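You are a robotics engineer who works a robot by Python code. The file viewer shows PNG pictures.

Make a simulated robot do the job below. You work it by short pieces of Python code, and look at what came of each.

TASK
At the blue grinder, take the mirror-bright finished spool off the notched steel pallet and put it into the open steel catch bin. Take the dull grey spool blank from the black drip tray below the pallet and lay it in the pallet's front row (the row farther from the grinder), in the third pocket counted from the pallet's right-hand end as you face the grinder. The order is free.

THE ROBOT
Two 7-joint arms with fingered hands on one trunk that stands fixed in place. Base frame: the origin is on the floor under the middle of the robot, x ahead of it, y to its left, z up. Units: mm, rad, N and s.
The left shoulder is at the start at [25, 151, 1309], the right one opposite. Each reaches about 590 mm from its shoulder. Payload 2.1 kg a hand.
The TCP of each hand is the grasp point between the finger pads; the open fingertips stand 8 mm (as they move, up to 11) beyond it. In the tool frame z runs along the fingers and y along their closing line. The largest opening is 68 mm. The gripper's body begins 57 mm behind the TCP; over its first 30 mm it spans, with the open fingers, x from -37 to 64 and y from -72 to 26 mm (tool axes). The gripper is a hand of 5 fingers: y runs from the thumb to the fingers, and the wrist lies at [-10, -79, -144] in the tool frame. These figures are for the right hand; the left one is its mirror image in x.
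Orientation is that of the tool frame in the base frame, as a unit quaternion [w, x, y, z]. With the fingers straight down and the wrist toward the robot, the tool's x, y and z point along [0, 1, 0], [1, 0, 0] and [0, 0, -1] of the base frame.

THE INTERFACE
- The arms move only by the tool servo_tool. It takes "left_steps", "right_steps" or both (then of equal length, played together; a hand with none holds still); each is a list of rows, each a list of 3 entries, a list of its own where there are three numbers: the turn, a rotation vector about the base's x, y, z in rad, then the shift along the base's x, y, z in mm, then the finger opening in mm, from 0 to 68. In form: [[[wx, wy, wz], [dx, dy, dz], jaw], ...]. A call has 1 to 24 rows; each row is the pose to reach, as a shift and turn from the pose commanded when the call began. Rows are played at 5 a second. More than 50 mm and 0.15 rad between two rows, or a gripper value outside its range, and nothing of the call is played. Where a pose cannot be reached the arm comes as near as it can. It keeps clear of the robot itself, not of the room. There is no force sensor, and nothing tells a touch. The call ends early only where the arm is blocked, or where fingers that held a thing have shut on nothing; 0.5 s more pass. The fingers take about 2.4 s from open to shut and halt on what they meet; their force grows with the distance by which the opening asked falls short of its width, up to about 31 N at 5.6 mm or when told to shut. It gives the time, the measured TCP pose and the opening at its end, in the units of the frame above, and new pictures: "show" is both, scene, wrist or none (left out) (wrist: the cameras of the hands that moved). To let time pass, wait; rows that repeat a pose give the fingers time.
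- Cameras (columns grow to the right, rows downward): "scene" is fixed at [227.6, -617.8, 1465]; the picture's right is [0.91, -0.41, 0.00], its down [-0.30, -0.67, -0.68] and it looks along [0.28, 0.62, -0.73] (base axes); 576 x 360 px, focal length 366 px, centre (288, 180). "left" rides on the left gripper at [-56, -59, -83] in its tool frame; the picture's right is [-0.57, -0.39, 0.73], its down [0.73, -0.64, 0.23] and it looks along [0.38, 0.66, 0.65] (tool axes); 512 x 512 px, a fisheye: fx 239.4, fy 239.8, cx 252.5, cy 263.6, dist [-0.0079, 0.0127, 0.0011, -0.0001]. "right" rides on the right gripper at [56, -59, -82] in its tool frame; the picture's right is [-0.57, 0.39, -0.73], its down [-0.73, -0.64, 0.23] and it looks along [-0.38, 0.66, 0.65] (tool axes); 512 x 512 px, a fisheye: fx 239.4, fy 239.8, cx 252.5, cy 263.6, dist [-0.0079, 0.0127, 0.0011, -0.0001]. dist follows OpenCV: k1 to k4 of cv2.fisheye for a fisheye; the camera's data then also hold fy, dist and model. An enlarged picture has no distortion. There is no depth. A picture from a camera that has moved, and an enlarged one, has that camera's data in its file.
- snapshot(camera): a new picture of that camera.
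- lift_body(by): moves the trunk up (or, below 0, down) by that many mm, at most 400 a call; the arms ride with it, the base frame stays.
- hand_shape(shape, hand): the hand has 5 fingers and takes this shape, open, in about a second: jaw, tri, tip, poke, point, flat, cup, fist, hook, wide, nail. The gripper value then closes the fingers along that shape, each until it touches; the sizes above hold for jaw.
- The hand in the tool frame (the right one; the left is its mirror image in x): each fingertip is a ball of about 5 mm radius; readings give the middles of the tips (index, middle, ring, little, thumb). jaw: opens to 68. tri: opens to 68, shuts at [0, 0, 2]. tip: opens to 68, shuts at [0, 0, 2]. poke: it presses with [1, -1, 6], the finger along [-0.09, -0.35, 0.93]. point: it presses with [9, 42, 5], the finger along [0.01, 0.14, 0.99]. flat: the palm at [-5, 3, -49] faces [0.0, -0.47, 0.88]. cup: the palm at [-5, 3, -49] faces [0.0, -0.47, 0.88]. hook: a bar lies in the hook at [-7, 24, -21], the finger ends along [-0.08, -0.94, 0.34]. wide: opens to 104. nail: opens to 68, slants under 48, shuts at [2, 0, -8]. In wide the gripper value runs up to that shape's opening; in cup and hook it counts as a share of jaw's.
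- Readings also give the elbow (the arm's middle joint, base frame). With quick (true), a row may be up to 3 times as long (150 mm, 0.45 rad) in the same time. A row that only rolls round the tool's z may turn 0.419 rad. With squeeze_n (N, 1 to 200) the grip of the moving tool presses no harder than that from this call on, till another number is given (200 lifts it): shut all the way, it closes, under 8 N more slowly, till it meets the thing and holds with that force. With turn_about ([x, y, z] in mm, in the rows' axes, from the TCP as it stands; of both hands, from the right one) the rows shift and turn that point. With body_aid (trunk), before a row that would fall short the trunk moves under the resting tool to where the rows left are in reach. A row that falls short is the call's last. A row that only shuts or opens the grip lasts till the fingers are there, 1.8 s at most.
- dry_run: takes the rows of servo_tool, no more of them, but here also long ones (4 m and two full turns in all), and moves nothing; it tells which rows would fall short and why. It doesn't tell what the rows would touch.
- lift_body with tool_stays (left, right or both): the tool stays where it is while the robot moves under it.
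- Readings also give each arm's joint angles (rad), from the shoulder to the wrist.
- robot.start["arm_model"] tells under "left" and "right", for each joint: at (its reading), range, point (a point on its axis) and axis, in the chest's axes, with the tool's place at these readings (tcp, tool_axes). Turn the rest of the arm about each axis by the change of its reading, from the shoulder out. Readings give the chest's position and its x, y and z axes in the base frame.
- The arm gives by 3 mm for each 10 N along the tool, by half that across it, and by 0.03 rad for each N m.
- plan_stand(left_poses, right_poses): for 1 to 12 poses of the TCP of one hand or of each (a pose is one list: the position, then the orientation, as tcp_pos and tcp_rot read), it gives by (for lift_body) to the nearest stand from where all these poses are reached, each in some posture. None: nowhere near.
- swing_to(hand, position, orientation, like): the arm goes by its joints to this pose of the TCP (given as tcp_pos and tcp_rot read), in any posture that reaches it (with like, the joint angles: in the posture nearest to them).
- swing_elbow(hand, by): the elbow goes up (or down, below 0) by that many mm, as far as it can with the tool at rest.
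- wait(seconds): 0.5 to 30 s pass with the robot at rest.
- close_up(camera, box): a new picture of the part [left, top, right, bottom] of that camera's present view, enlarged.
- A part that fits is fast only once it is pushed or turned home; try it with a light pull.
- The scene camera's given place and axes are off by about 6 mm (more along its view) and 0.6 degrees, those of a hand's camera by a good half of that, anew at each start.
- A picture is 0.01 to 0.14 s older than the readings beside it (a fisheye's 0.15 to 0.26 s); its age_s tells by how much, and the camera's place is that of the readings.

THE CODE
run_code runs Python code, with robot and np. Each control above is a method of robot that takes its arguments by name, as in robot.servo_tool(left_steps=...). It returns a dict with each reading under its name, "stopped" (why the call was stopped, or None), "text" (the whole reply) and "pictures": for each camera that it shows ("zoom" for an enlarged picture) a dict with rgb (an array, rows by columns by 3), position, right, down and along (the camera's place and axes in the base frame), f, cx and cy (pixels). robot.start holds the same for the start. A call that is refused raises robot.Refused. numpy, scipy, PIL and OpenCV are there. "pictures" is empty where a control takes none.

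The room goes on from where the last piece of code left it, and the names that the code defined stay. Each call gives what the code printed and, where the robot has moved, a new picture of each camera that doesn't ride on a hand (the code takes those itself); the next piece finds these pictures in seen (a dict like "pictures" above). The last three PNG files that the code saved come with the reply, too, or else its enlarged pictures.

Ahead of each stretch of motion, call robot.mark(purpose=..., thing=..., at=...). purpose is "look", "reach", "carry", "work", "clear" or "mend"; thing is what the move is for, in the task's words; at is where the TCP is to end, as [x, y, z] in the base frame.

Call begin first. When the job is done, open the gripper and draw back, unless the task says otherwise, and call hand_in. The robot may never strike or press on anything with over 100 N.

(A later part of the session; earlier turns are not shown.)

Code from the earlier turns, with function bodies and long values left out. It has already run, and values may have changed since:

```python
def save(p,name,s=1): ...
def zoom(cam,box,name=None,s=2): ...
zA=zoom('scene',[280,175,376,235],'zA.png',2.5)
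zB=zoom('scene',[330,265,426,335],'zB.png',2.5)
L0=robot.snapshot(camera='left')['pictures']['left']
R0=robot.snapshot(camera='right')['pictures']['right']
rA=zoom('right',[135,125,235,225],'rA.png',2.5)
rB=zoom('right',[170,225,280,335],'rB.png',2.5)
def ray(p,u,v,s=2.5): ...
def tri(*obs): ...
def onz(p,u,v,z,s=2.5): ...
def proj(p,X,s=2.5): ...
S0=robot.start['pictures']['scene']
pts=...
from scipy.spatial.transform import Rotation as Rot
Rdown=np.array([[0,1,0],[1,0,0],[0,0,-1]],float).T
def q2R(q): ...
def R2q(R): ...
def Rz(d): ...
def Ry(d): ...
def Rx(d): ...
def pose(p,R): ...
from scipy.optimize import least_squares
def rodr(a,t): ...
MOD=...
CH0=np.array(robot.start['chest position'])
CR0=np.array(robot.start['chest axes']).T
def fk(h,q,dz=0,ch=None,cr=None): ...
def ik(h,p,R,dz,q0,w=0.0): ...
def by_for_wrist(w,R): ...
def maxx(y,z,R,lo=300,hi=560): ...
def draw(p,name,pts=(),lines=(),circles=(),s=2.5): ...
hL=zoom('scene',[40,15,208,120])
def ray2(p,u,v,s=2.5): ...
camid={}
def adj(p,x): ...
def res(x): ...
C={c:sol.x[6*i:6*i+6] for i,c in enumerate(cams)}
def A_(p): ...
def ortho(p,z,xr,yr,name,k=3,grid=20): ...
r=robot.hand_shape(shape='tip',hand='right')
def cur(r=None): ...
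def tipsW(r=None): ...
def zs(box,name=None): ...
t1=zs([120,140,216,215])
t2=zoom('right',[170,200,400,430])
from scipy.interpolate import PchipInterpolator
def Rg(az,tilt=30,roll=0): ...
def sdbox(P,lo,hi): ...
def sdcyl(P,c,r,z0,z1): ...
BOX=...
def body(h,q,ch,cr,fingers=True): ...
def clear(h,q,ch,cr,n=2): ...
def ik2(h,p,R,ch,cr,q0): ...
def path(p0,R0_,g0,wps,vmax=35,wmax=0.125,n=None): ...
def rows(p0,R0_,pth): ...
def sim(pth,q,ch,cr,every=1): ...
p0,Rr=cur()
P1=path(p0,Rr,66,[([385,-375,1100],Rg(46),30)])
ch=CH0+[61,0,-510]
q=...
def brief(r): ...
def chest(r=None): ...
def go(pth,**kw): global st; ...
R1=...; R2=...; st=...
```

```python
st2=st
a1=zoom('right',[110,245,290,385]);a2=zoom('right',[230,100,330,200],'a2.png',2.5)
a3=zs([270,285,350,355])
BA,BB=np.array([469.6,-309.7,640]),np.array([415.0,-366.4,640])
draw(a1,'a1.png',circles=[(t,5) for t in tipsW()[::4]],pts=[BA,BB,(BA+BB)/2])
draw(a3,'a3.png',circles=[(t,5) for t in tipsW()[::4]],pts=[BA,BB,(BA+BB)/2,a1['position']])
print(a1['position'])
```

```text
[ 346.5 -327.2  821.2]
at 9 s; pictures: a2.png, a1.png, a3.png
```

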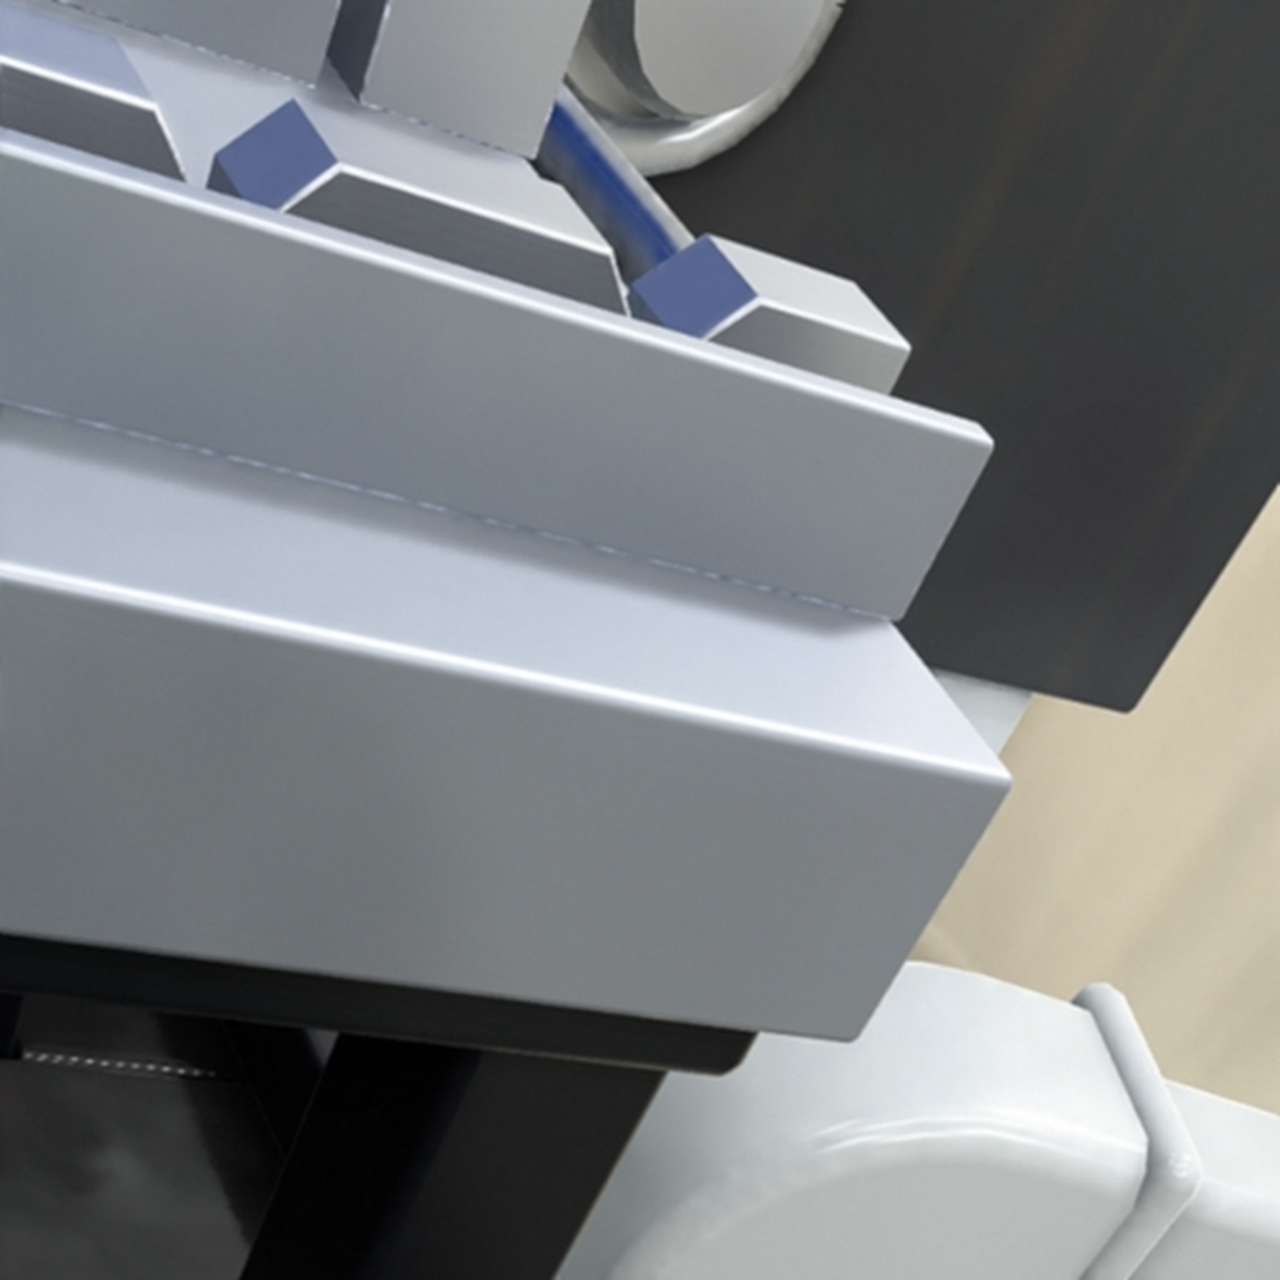

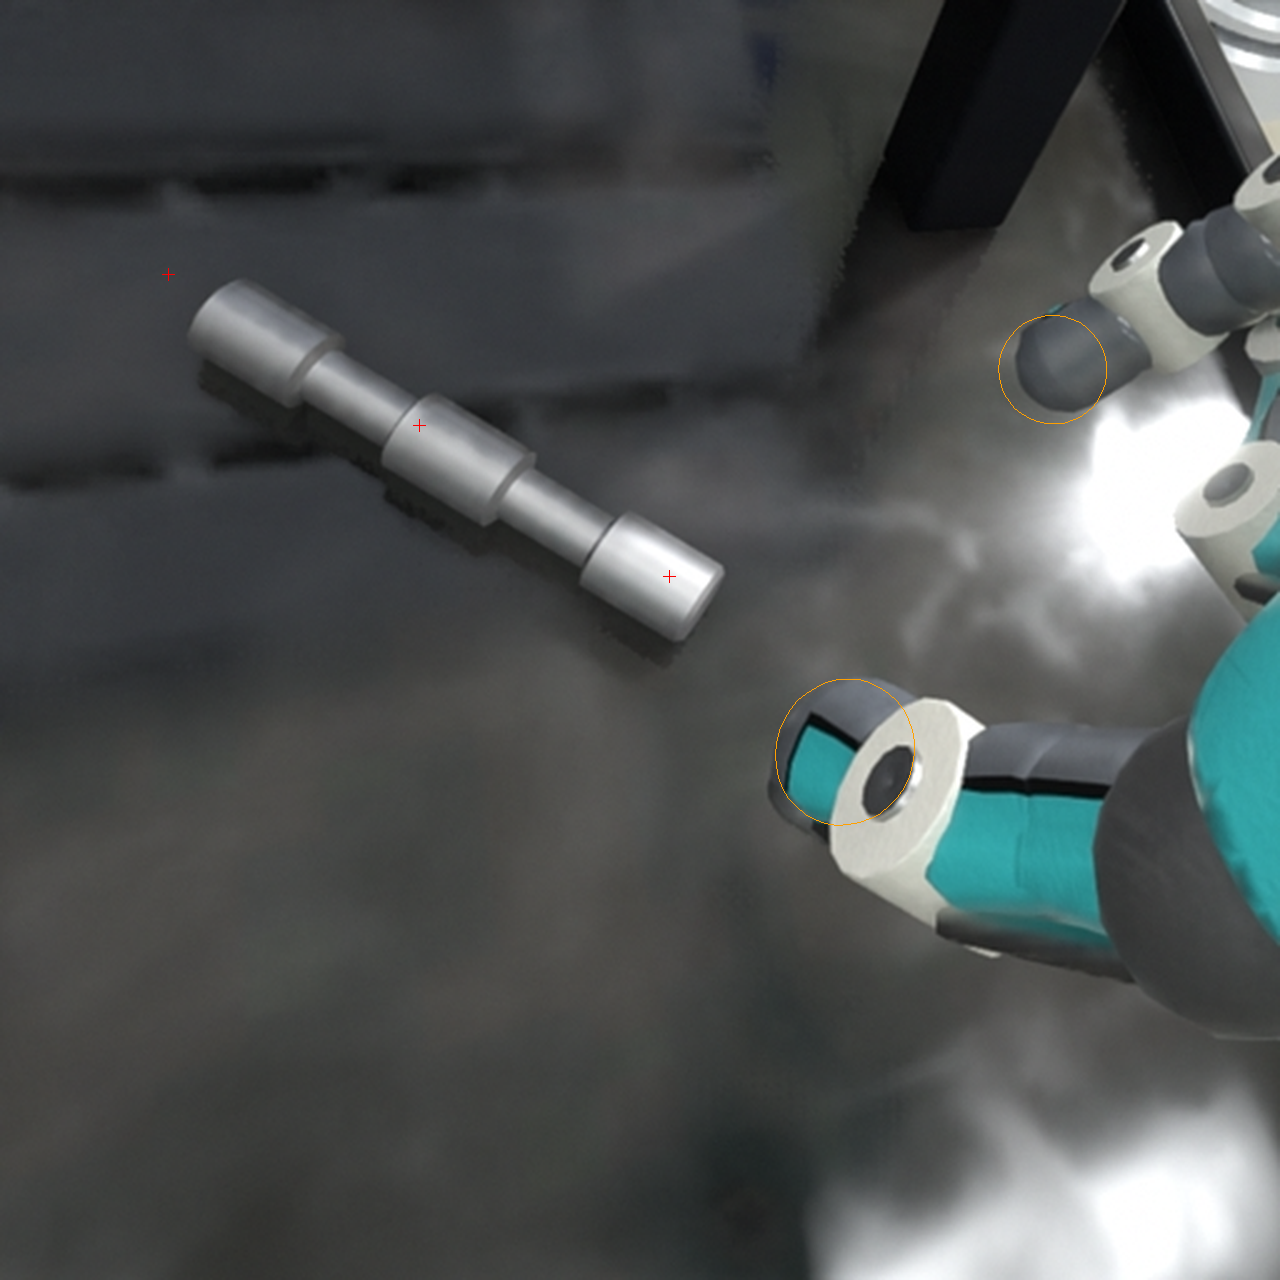

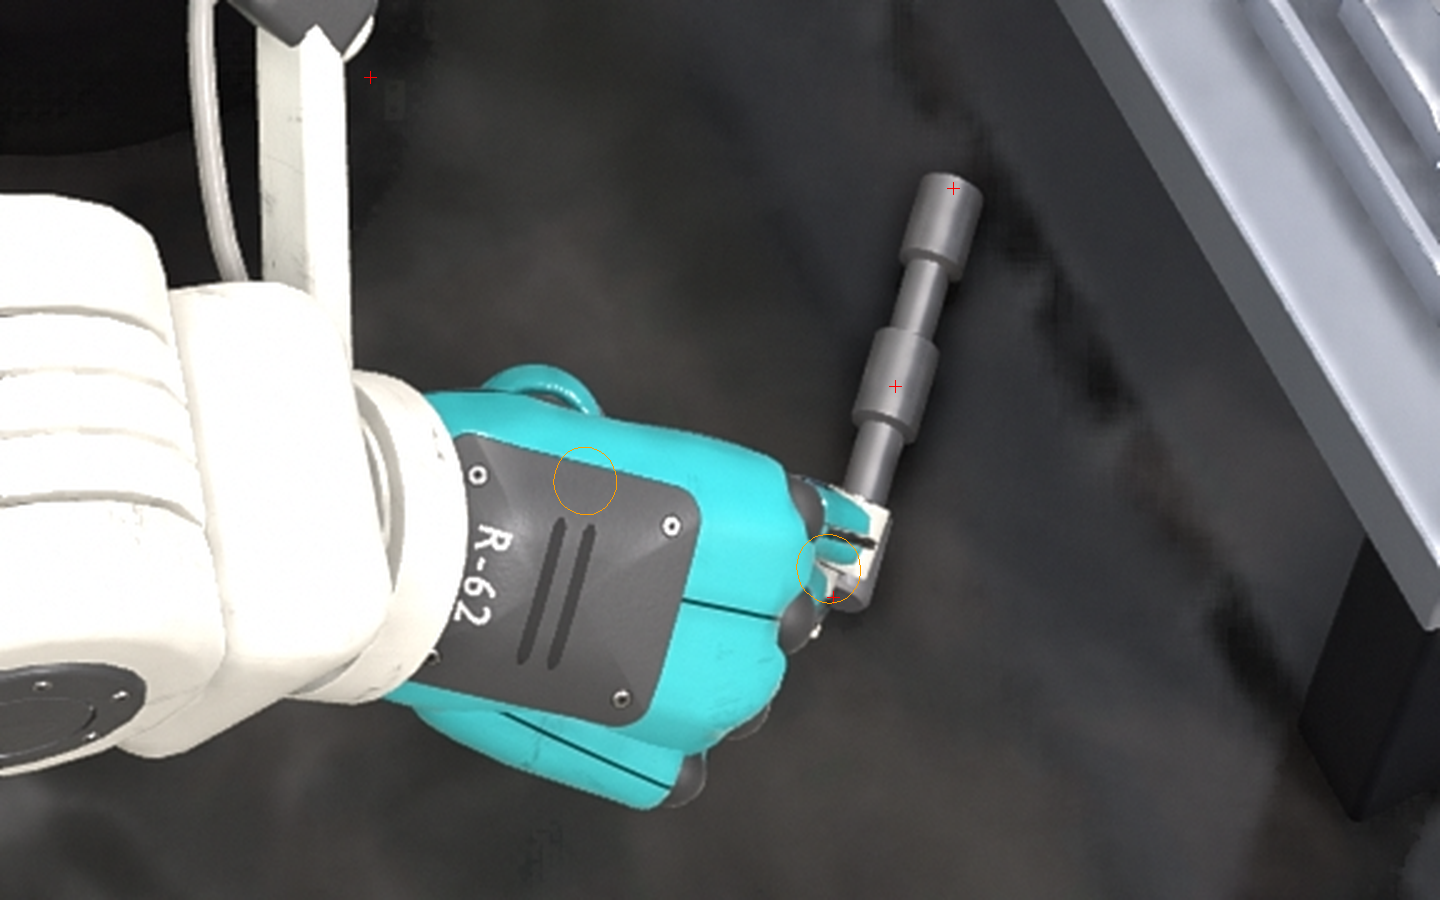

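```python
def raw(p):
    q=dict(p)
    for k in ('position','right','down','along'): q[k]=S0[k]
    return q
a3r=raw(a3);t1r=raw(t1)
camid[id(a3r)]='S';camid[id(t1r)]='S'
for z in (a1,a2,R2): camid[id(z)]='R2'
camid[id(R1)]='R1';camid[id(t2)]='R0'
pts['palFR'].append((a2,1010,779));pts['palFRb'].append((a2,855,1040));pts['rail1R'].append((a2,986,432))
pts['toothR1']=[(zB,777,713),(rB,1094,743),(a2,910,347)];pts['toothR2']=[(zB,829,686),(rB,1110,713),(a2,852,282)]
pts['blankA'].append((a1,213,306));pts['blankB'].append((a1,703,607));pts['blankM'].append((a1,459,457))
pts['drum1'].append((R1,109,799,2));pts['drum2'].append((R1,197.5,793,2));pts['drum3'].append((R1,218,892,2));pts['drum4'].append((R1,125,899,2))
pts['blankM'].append((R1,320,743,2));pts['spoolN'].append((R1,153.5,668,2))
pts['toothL1']=[(zA,281,200),(rA,436,538)];pts['toothL4']=[(zA,655,71),(rA,673,427)]
POSE={'R0':cur(robot.start),'R2':cur(st2),'R1':(np.array([384.2,-374.0,1102.2]),q2R([-0.101,0.888,0.378,0.241])),'L0':(np.array(robot.start['left_tcp_pos']),q2R(robot.start['left_tcp_rot']))}
# features fixed in the tool: (pose, picture, u, v, scale), prior, sigma
HF={'thumb68':([-0.4,-38.7,1.2],1.0,[('R0',t1r,490,738,2.5,8),('R0',t2,150,697,2,8)]),
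    'index68':([-0.1,38.3,2.2],1.0,[('R0',t1r,1112,535,2.5,8),('R0',t2,393,232,2,8)]),
    'thumb30':([0,-20.2,1.8],1.0,[('R2',a1,845,758,2.5,10)]),
    'index30':([0,20.1,2.4],1.0,[('R2',a1,1068,360,2.5,8)]),
    'screw':([-20,3,-70],30,[('R0',t1r,737,296,2.5,2),('R2',a3r,622,698,2.5,2)]),
    'screw2':([5,3,-70],30,[('R0',t1r,691,152,2.5,2),('R2',a3r,671,525,2.5,2)]),
    'screw3':([-20,-20,-85],30,[('R0',t1r,451,259,2.5,2),('R2',a3r,431,658,2.5,2)]),
    'Lthumb':([0,-39,1],1.0,[('L0',hL,921,866,2.5,5)]),'Lindex':([-4,38.2,1.8],1.0,[('L0',hL,1268,792,2.5,5)])}
LENS=[('R2',a3r,358,38,'R'),('L0',hL,755,710,'L')]
CAMOF={'R0':R0,'R1':R1,'R2':R2,'L0':L0}
def solve():
    global C,XW,PE,MT,HX
    names=[k for k in pts if k not in('legfoot','doorBR','doorBL','winBR','winBL','trayFL')];ps=list(POSE);hf=list(HF)
    n0=18+6*len(ps)
    def unpack(x):
        return x[:6],{'R':x[6:12],'L':x[12:18]},{k:x[18+6*i:24+6*i] for i,k in enumerate(ps)},dict(zip(names+hf,x[n0:].reshape(-1,3)))
    def camcorr(cS,MT,PE):
        Cc={'S':cS}
        for k in ps:
            p,R=POSE[k];m=MT[k[0]];e=PE[k];c=CAMOF[k]['position']
            Cc[k]=np.r_[R@m[:3]+e[:3]+np.cross(e[3:],c-p),R@m[3:]+e[3:]]
        return Cc
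    def res(x):
        cS,MT,PE,X=unpack(x);Cc=camcorr(cS,MT,PE);cache={}
        def cam(p):
            if id(p) not in cache: cache[id(p)]=adj(p,Cc[camid[id(p)]])
            return cache[id(p)]
        r=list(cS[:3]/4)+list(cS[3:]/.006)
        for m in MT.values(): r+=list(m[:3]/2)+list(m[3:]/.004)
        for e in PE.values(): r+=list(e[:3]/.7)+list(e[3:]/.004)
        for k in names:
            for o in pts[k]:
                s=o[3] if len(o)>3 else 2.5;c=cam(o[0]);sg=np.hypot(2,0.15*c['f']*s/np.linalg.norm(X[k]-c['position']))
                r+=list((proj(c,X[k],s)-np.array(o[1:3]))/sg)
        for k in hf:
            r+=list((X[k]-HF[k][0])/HF[k][1])
            for pk,pic,u,v,s,sg in HF[k][2]:
                p,R=POSE[pk];e=PE[pk];w=R@X[k];w=p+w+e[:3]+np.cross(e[3:],w)
                r+=list((proj(cam(pic),w,s)-[u,v])/sg)
        for pk,pic,u,v,_ in LENS: r+=list((proj(cam(pic),CAMOF[pk]['position']+Cc[pk][:3])-[u,v])/12)
        r+=[(X['palFL'][2]-X['palFR'][2])/.3,(X['rail1L'][2]-X['rail2L'][2])/.3,(X['rail1L'][2]-X['rail1R'][2])/.3,(X['blankA'][2]-X['blankB'][2])/.2,(X['toothL1'][2]-X['toothR1'][2])/.3]
        r+=[(X['drum1'][2]-X['drum4'][2])/.5,(X['binBR'][2]-X['binFR'][2])/.5]
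        return np.array(r)
    x0=np.r_[np.zeros(n0),np.ravel([tri(*pts[k])[0] for k in names]),np.ravel([HF[k][0] for k in hf])]
    sol=least_squares(res,x0,x_scale=np.r_[np.tile([1,1,1,.002,.002,.002],n0//6),np.ones(len(x0)-n0)],max_nfev=8)
    cS,MT,PE,XW=unpack(sol.x);C=camcorr(cS,MT,PE);print('cost',sol.cost,len(sol.fun)-len(x0))
    for nm,D in (('cam',{'S':cS}),('mount',MT),('pose',PE)):
        for k,v in D.items(): print(nm,k,v[:3],np.degrees(v[3:]).round(2).tolist())
solve()
for k,v in XW.items(): print(k,v)
```

```text
cost 42.68750190043394 137
cam S [-2.9 -7.4  3.4] [0.11, 0.09, -0.34]
mount R [-0.4  1.3  2.6] [0.22, 0.29, -0.03]
mount L [-1.1 -0.6  1.1] [-0.05, -0.15, -0.02]
pose R0 [-0.1  0.2 -0.3] [0.27, 0.29, 0.01]
pose R2 [0.3 0.  0.3] [-0.19, -0.07, -0.05]
pose R1 [-0.   0.2 -0.1] [0.11, -0.0, 0.03]
pose L0 [-0.1 -0.1 -0.1] [-0.12, -0.08, 0.03]
palFL [469.4 -78.5 763.8]
palFLb [469.  -78.3 743.5]
palFR [ 469.1 -446.1  763.8]
palFRb [ 469.  -446.5  742.9]
rail1L [489.7 -78.3 776.8]
rail2L [585.4 -78.2 776.7]
rail1R [ 489.2 -446.3  776.9]
spoolN [ 500.4 -196.5  779.3]
blankA [ 470.  -313.8  631.4]
blankB [ 415.1 -370.4  631.4]
blankM [ 442.6 -342.   631.3]
binFL [442.7 120.8 758.1]
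binFR [444.5 -43.7 754.7]
binBLtop [632.7 118.7 790.2]
binBR [631.2 -43.9 754.6]
binBL [632.5 117.4 753.6]
binFRb [441.4 -43.7 634.2]
binBLb [630.4 116.9 636.3]
drum1 [ 395.9 -119.7  722.6]
drum2 [ 395.7 -213.2  723. ]
drum3 [ 302.7 -213.2  723.3]
drum4 [ 302.8 -119.8  722.6]
toothR1 [ 501.6 -446.7  776.8]
toothR2 [ 510.9 -446.5  776.9]
toothL1 [502.  -78.1 776.8]
toothL4 [573.2 -78.2 777.1]
thumb68 [ -0.9 -39.3   0.9]
index68 [ 0.2 38.4  1.4]
thumb30 [  0.9 -20.4   2.5]
index30 [ 0.7 20.4  2.6]
screw [-20.    3.9 -74.5]
screw2 [  4.4   4.1 -74.9]
screw3 [-20.4 -22.1 -90.9]
Lthumb [  0.  -39.5   1. ]
Lindex [-4.  38.6  1.8]
at 9 s; pictures: none, as the robot has not moved
```

```python
for k in BOX:
    lo,hi=np.array(BOX[k][0],float),np.array(BOX[k][1],float)
    f=lambda v:np.array([468+1.2+(v[0]-468)*1.011,v[1]*1.012,763.8+(v[2]-771)*1.011])
    BOX[k]=(f(lo),f(hi))
RB=Rg(45.9);G=XW['blankM']-2*RB[:,2]+[0,0,.3]
robot.mark(purpose='reach',thing='dull grey spool blank',at=G.round().tolist())
pre=G-10*RB[:,2]+[0,0,10]
P2=path(*cur(),30,[(pre,RB,26)],vmax=25)
print(robot.dry_run(right_steps=rows(*cur(),P2))['text'][:80],len(P2))
go(P2);st3=st
b1=zoom('right',[160,235,300,375]);b2=zoom('right',[170,110,330,270],'b2.png',2)
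b3=zoom('scene',[270,270,350,340]);camid[id(b3)]='S'
def hc(p,r=None):
    R=cur(r)[1];return adj(p,np.r_[R@MT['R'][:3],R@MT['R'][3:]])
draw(hc(b1),'b1.png',circles=[(t,5) for t in tipsW()[::4]],pts=[XW['blankA'],XW['blankB'],XW['blankM']])
draw(A_(b3),'b3.png',circles=[(t,5) for t in tipsW()[::4]],pts=[XW['blankA'],XW['blankB'],XW['blankM'],hc(b1)['position']]+[cur()[0]+cur()[1]@XW[k] for k in ('screw','screw2','screw3')])
```

```text
every row is in reach
right fingertips at the last pose, as now bent (base frame 5
t 11.1 stopped None tcp [439.0, -347.3, 653.1] rot [-0.101, 0.889, 0.378, 0.237] w 24.5
 tips [-0.2, 17.3, 2.8] [0.1, -17.9, 1.4] q [0.459, 0.621, 0.173, 1.335, 0.627, -0.93, 0.646] elb [134.7, -284.1, 763.1]
 chest [46.2, -2.4, 927.9] [[0.9809, 0.0003, -0.1944], [0.0, 1.0, 0.0014], [0.1944, -0.0014, 0.9809]] [-168.0, 736.0] left [254.1, 16.8, 650.5]
 clear [(33, 'tray', 'curl'), (48, 'pallet', 'palm'), (50, 'leg', 'index')] [(86, 'rimL', 'index')]
at 11 s; pictures: scene, b2.png, b1.png, b3.png
```

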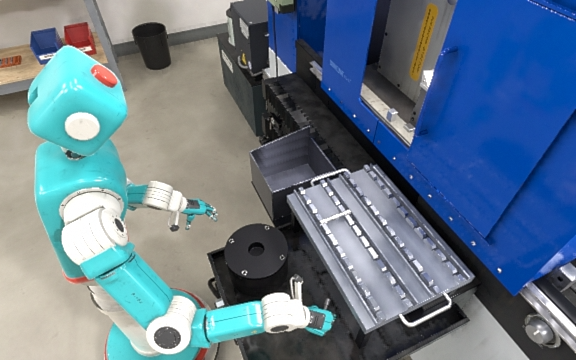

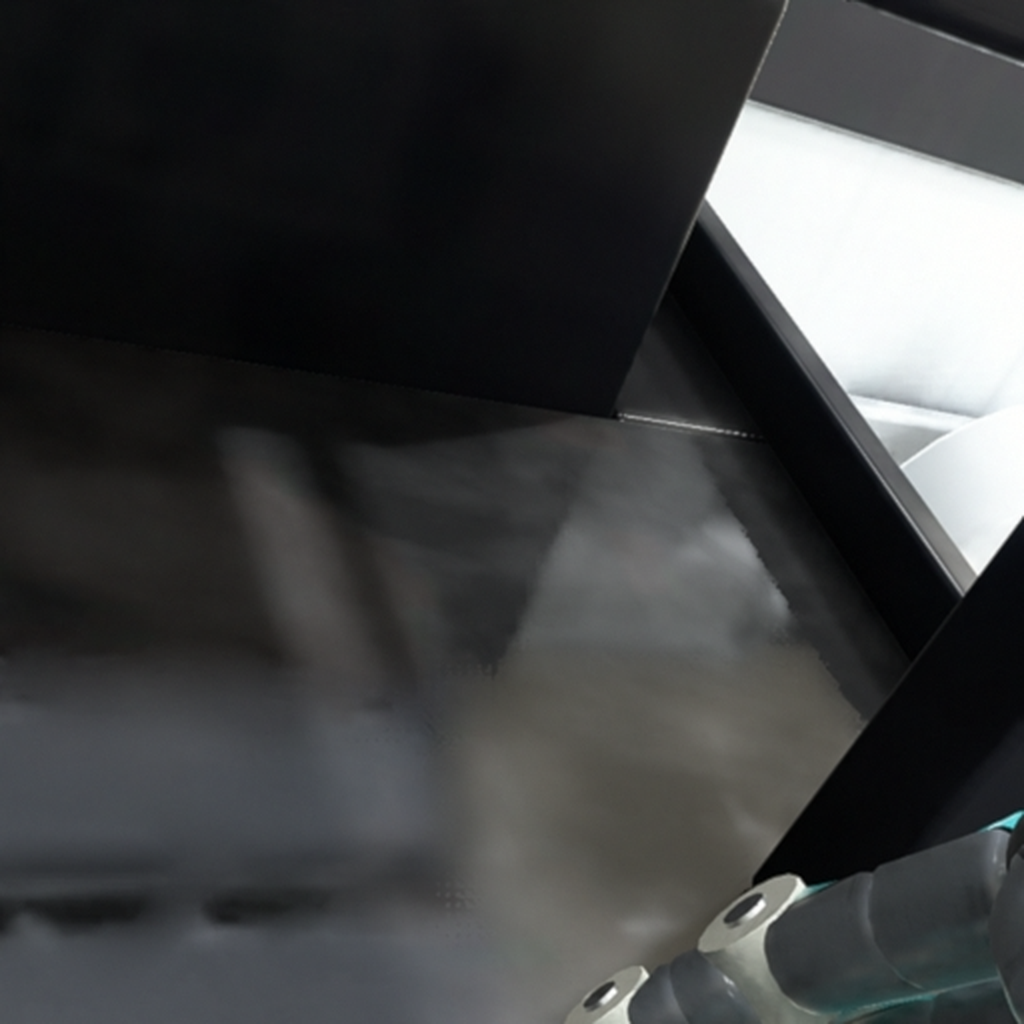

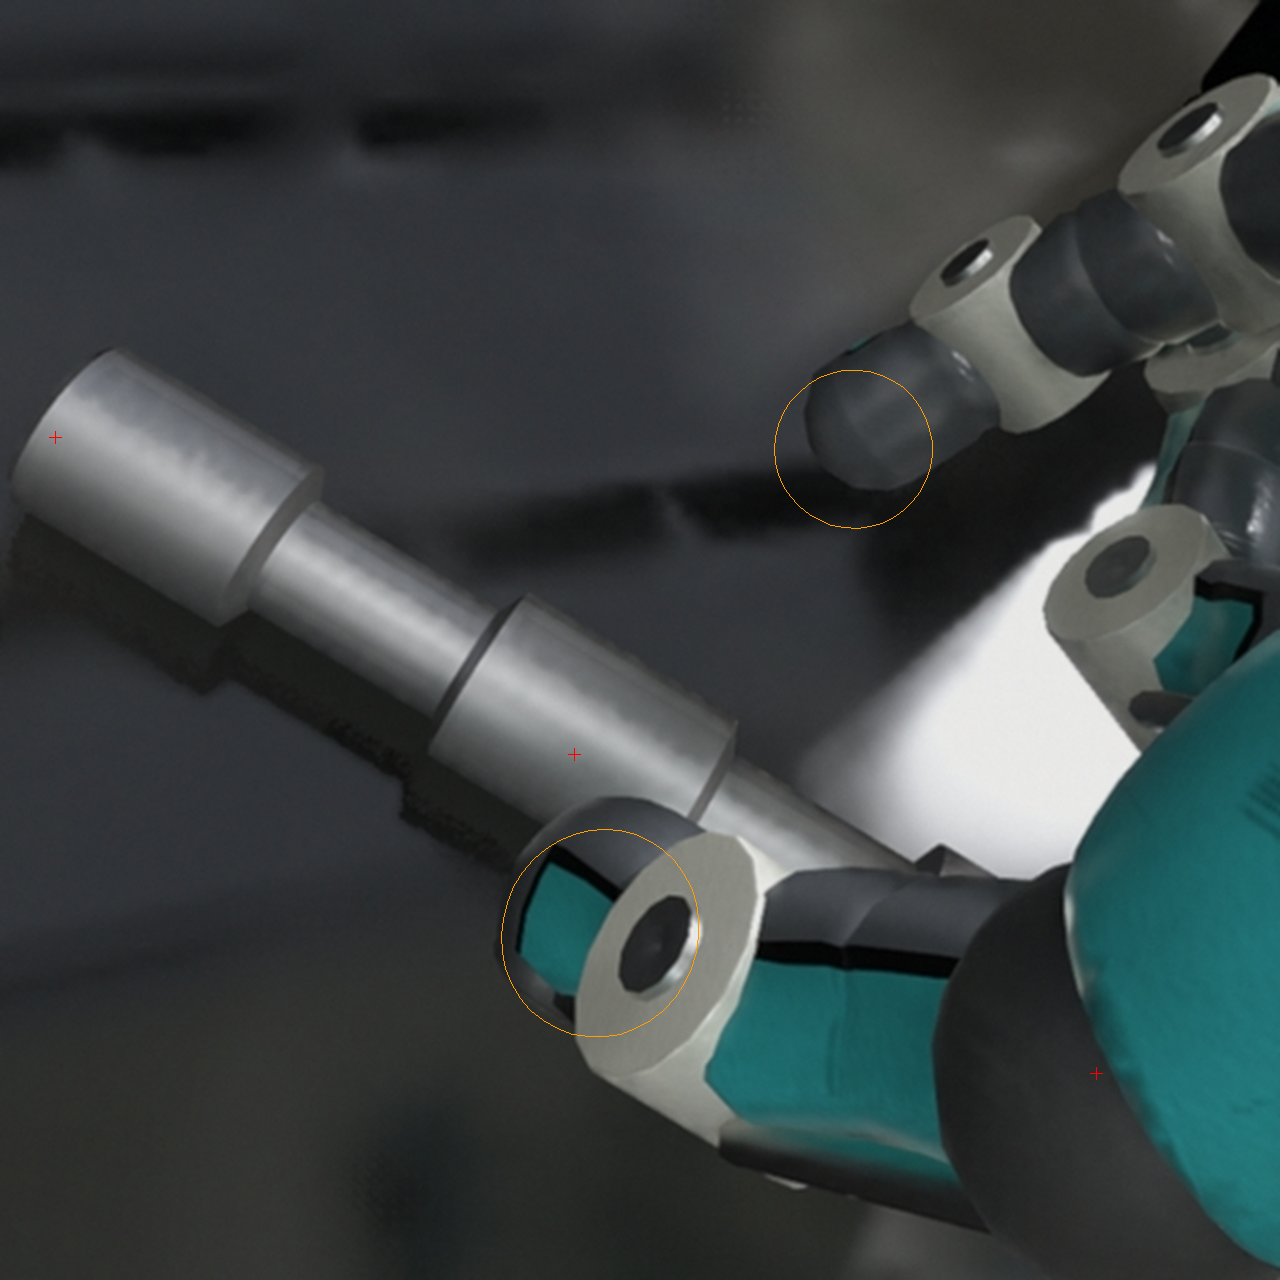

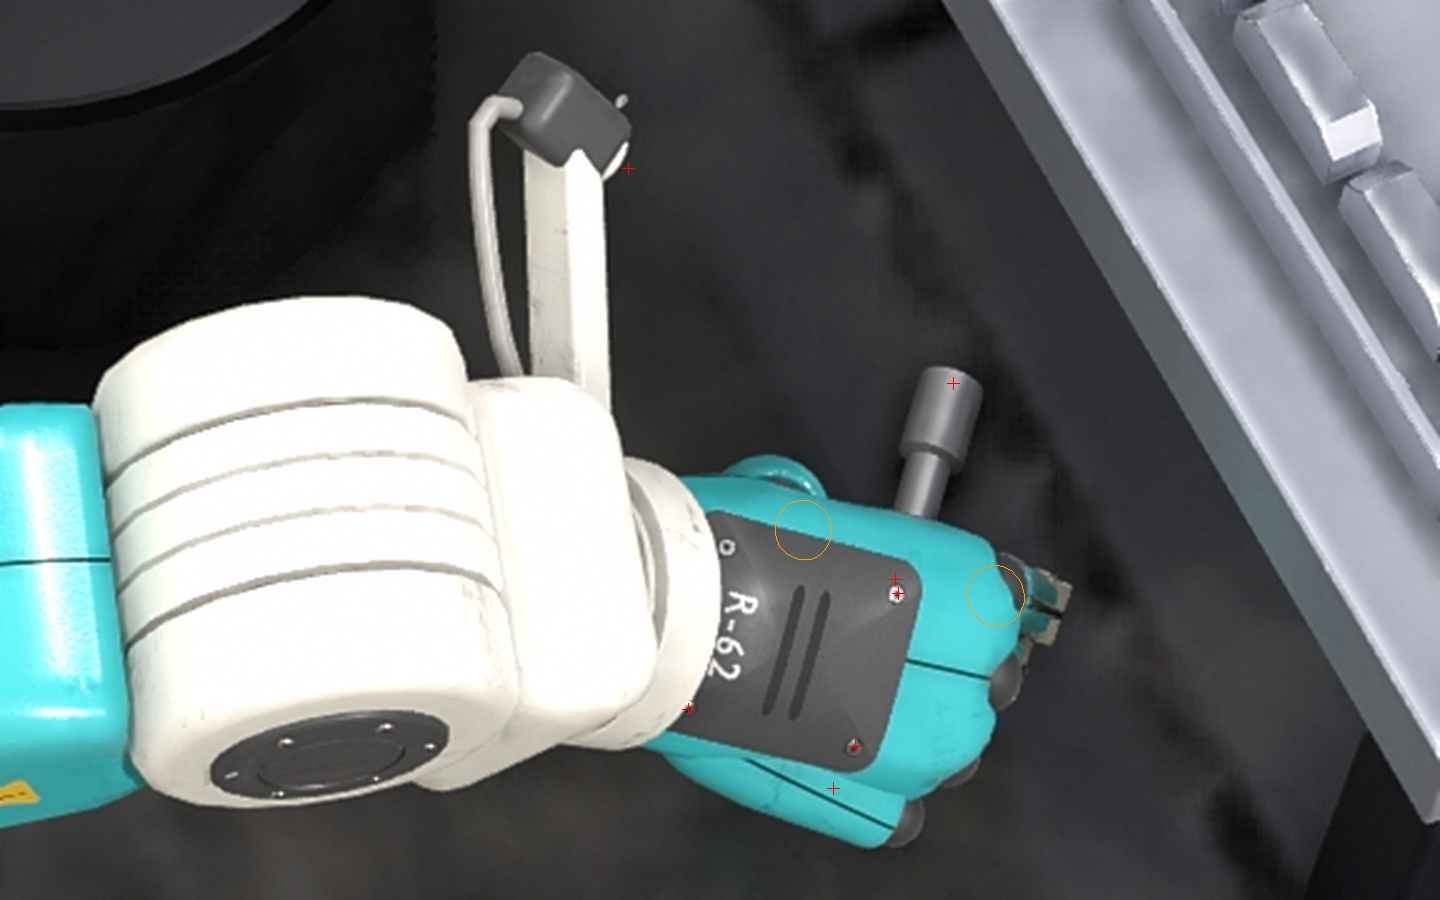

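```python
camid[id(b1)]='R3';POSE['R3']=cur(st3);CAMOF['R3']=b1
pts['blankA'].append((b1,62,420));pts['blankM'].append((b1,583,736))
HF['thumb26']=([0,-17.9,1.6],1.0,[('R3',b1,607,905,2.5,14)]);HF['index26']=([0,17.6,2.4],1.0,[('R3',b1,873,424,2.5,12)])
HF['screw'][2].append(('R3',b3,853,746,2.5,2));HF['screw2'][2].append(('R3',b3,896,594,2.5,2));HF['screw3'][2].append(('R3',b3,686,709,2.5,2))
LENS.append(('R3',b3,616,160,'R'))
solve()
for k in ('blankA','blankB','blankM','palFR','toothR1','toothL1','spoolN','thumb26','index26'): print(k,XW[k])
```

```text
cost 45.07261685694779 153
cam S [-3.  -7.6  3.2] [0.13, 0.07, -0.34]
mount R [-0.5  0.8  2.8] [0.16, 0.28, -0.04]
mount L [-1.2 -0.7  1.1] [-0.07, -0.15, -0.02]
pose R0 [-0.   0.2 -0.2] [0.28, 0.27, -0.0]
pose R2 [ 0.6 -0.2  0.6] [-0.22, -0.18, -0.07]
pose R1 [ 0.   0.2 -0.1] [0.12, -0.02, 0.02]
pose L0 [-0.1 -0.2 -0.1] [-0.11, -0.1, 0.02]
pose R3 [-0.3  0.2 -0.2] [-0.02, 0.09, 0.02]
blankA [ 470.1 -313.8  631.7]
blankB [ 415.1 -370.4  631.7]
blankM [ 442.7 -342.1  631.8]
palFR [ 469.  -446.2  764.1]
toothR1 [ 501.5 -446.8  777.2]
toothL1 [501.9 -78.3 777.2]
spoolN [ 500.4 -196.6  779.6]
thumb26 [  0.3 -17.4   1.5]
index26 [ 0.1 18.1  2. ]
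at 11 s; pictures: none, as the robot has not moved
```

```python
G=XW['blankM']-PE['R3'][:3]-2*RB[:,2]+[0,0,-.5]
p0,Rr=cur()
P3=[(p0+(G-p0)*.45,RB,26),(p0+(G-p0)*.85,RB,26),(G,RB,26),(G,RB,0)]
go(P3,squeeze_n=15);st4=st
c1=zoom('right',[165,225,315,375])
draw(hc(c1),'c1.png',circles=[(t,5) for t in tipsW()[::4]],pts=[XW['blankA'],XW['blankB'],XW['blankM']])
c3=zoom('scene',[270,270,350,340]);camid[id(c3)]='S'
draw(A_(c3),'c3.png',pts=[XW['blankA'],XW['blankB'],XW['blankM']])
print(G,tipsW()[::4])
```

```text
t 13.5 stopped None tcp [442.3, -342.9, 632.5] rot [-0.102, 0.891, 0.374, 0.237] w 4.6
 tips [0.9, 6.2, 3.2] [0.7, -9.0, 1.8] q [0.478, 0.581, 0.148, 1.246, 0.602, -0.852, 0.625] elb [136.0, -272.9, 760.6]
 chest [46.1, -2.2, 927.9] [[0.981, 0.0003, -0.1942], [0.0, 1.0, 0.0012], [0.1942, -0.0012, 0.981]] [-168.0, 736.0] left [254.0, 16.9, 650.4]
 clear [(11, 'tray', 'curl'), (46, 'drum', 'cam'), (52, 'leg', 'index')] [(86, 'rimL', 'index')]
[ 442.3 -343.   633.2] [array([ 448.4, -345.5,  630.1]), array([ 436.9, -335.5,  631.3])]
at 14 s; pictures: scene, c1.png, c3.png
```

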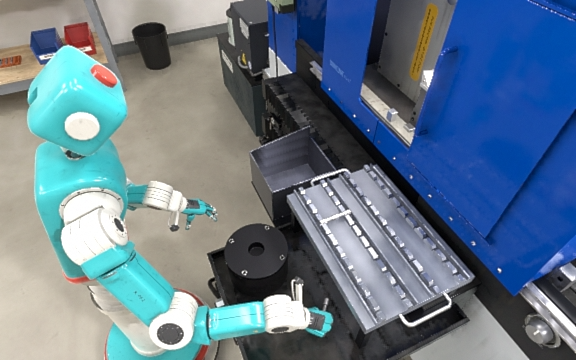

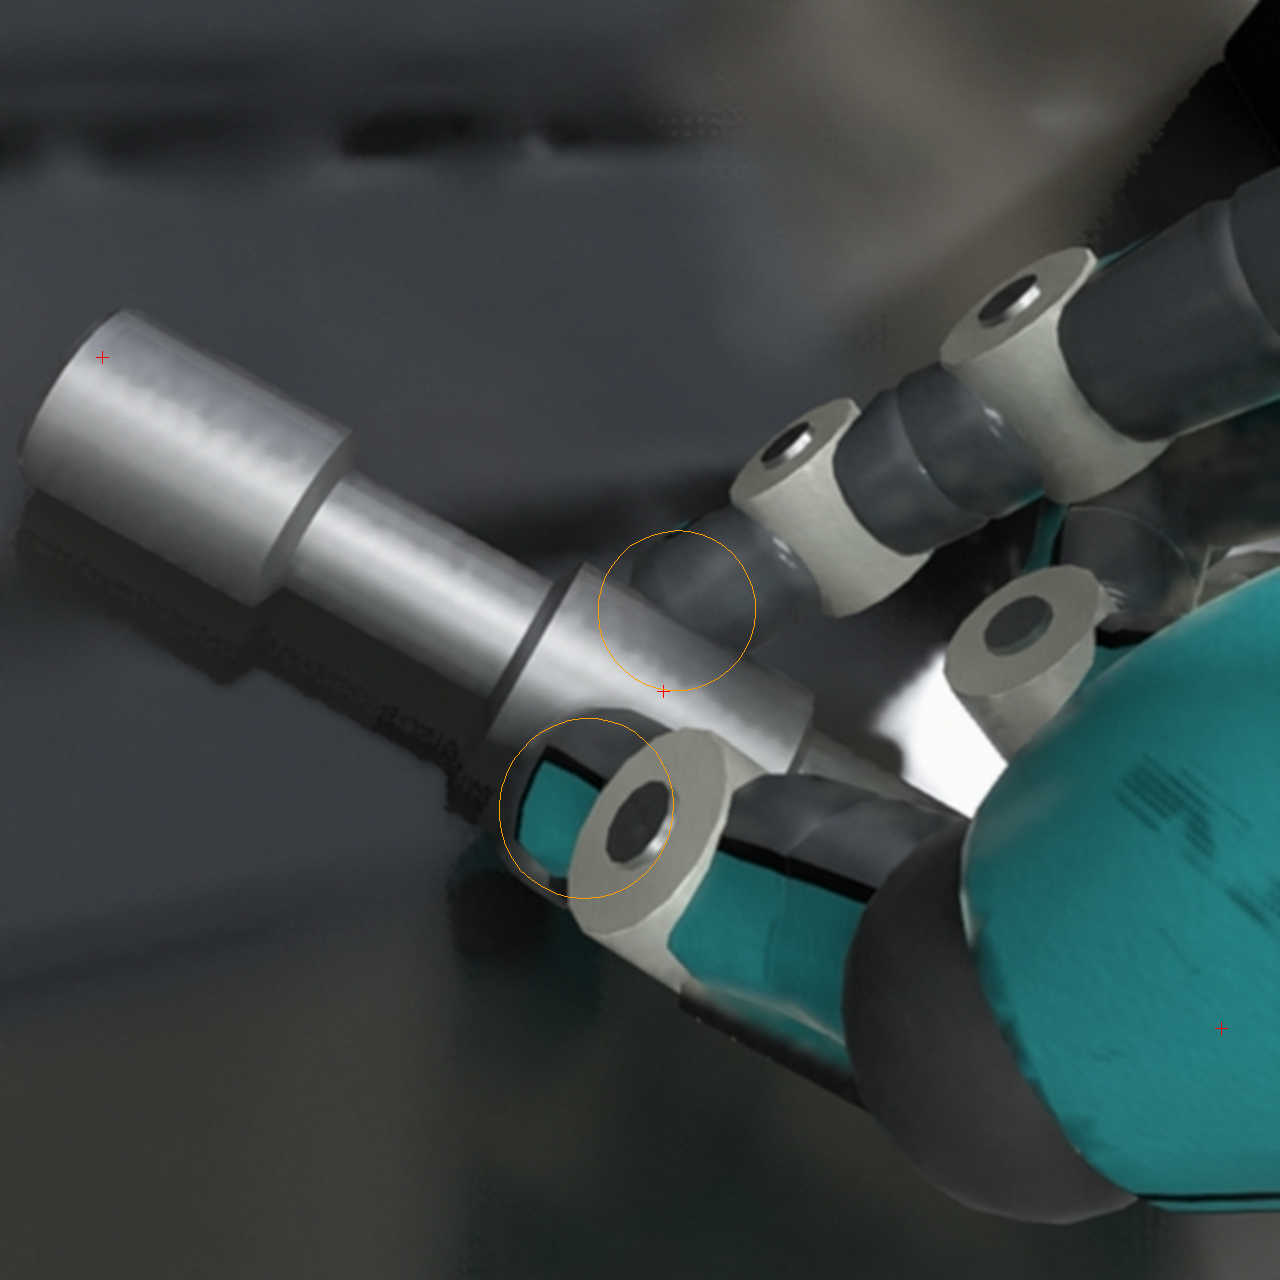

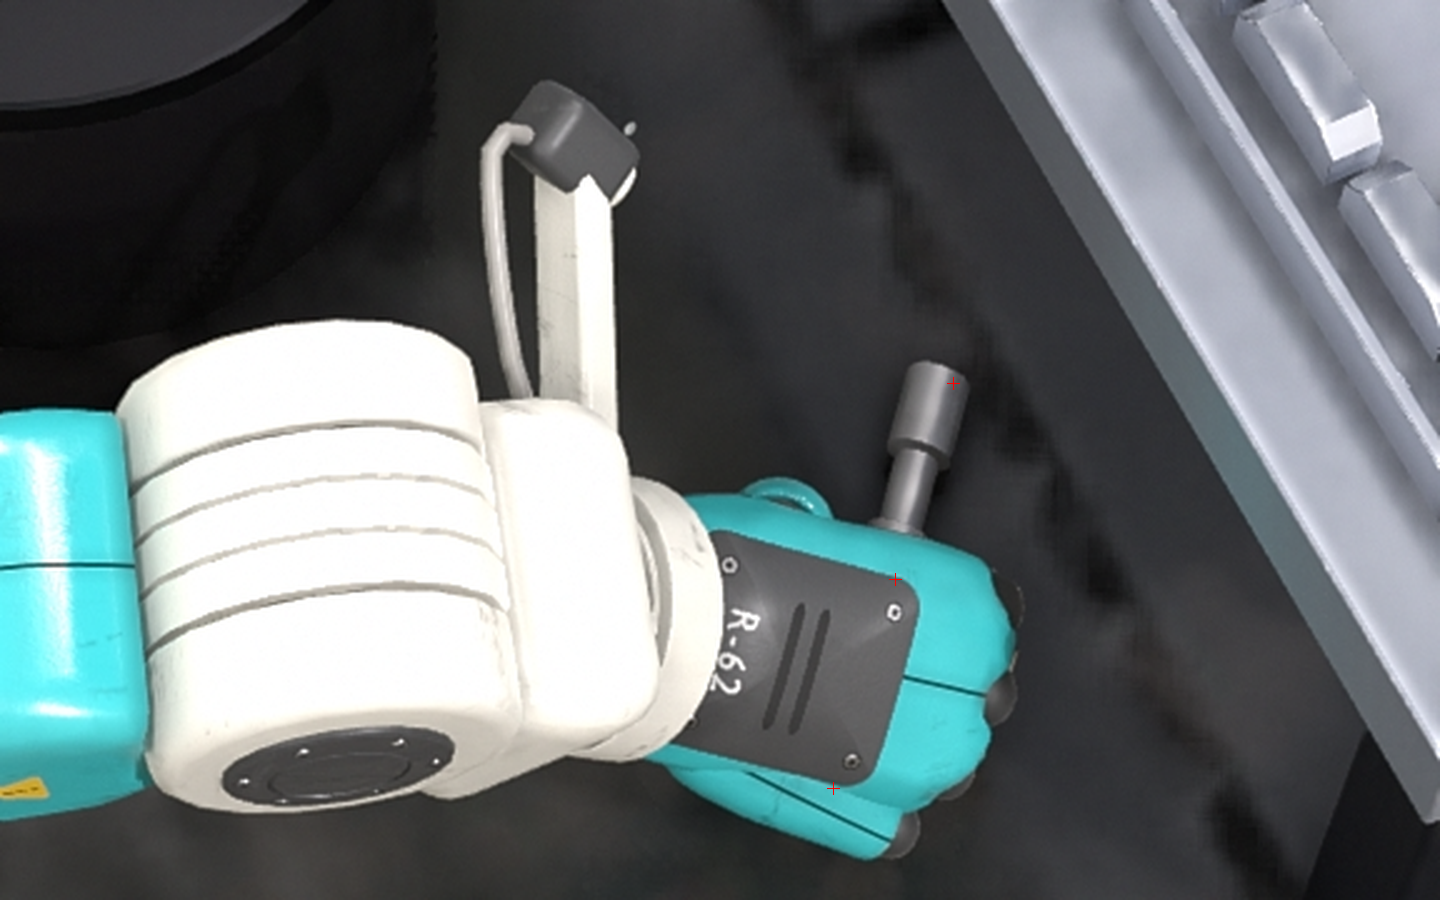

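```python
PK=np.array([537.3,-361.3,779.6])
robot.mark(purpose='carry',thing='dull grey spool blank',at=[536,-361,781])
p0,Rr=cur()
go([(p0+[0,0,4],Rr,0),(p0+[-1,0,12],Rr,0),(p0+[-3,-1,20],Rr,0),(p0+[-6,-2,28],Rr,0)]);st5=st
d1=zoom('right',[165,225,315,375])
draw(hc(d1),'d1.png',circles=[(t,5) for t in tipsW()[::4]])
d3=zoom('scene',[270,270,350,340],'d3.png',2.5);camid[id(d3)]='S'
Lp=robot.snapshot(camera='left')['pictures']['left'];save(Lp,'Lp.png',2)
```

```text
t 14.8 stopped stopped in row 4 (right hand): the held thing left the tool; the commanded pose is now the measured one tcp [435.9, -346.2, 659.0] rot [-0.101, 0.891, 0.373, 0.238] w 0.0
 tips [1.2, -2.1, 1.3] [-4.3, 0.4, 0.7] q [0.44, 0.621, 0.187, 1.391, 0.606, -0.967, 0.682] elb [131.9, -283.9, 763.6]
 chest [46.2, -2.4, 927.9] [[0.9809, 0.0003, -0.1943], [0.0, 1.0, 0.0014], [0.1943, -0.0014, 0.9809]] [-168.0, 736.0] left [253.0, 16.7, 649.8]
 clear [(39, 'tray', 'curl'), (47, 'pallet', 'palm'), (54, 'drum', 'cam')] [(86, 'rimL', 'index')]
at 15 s; pictures: scene, d1.png, d3.png, Lp.png
```

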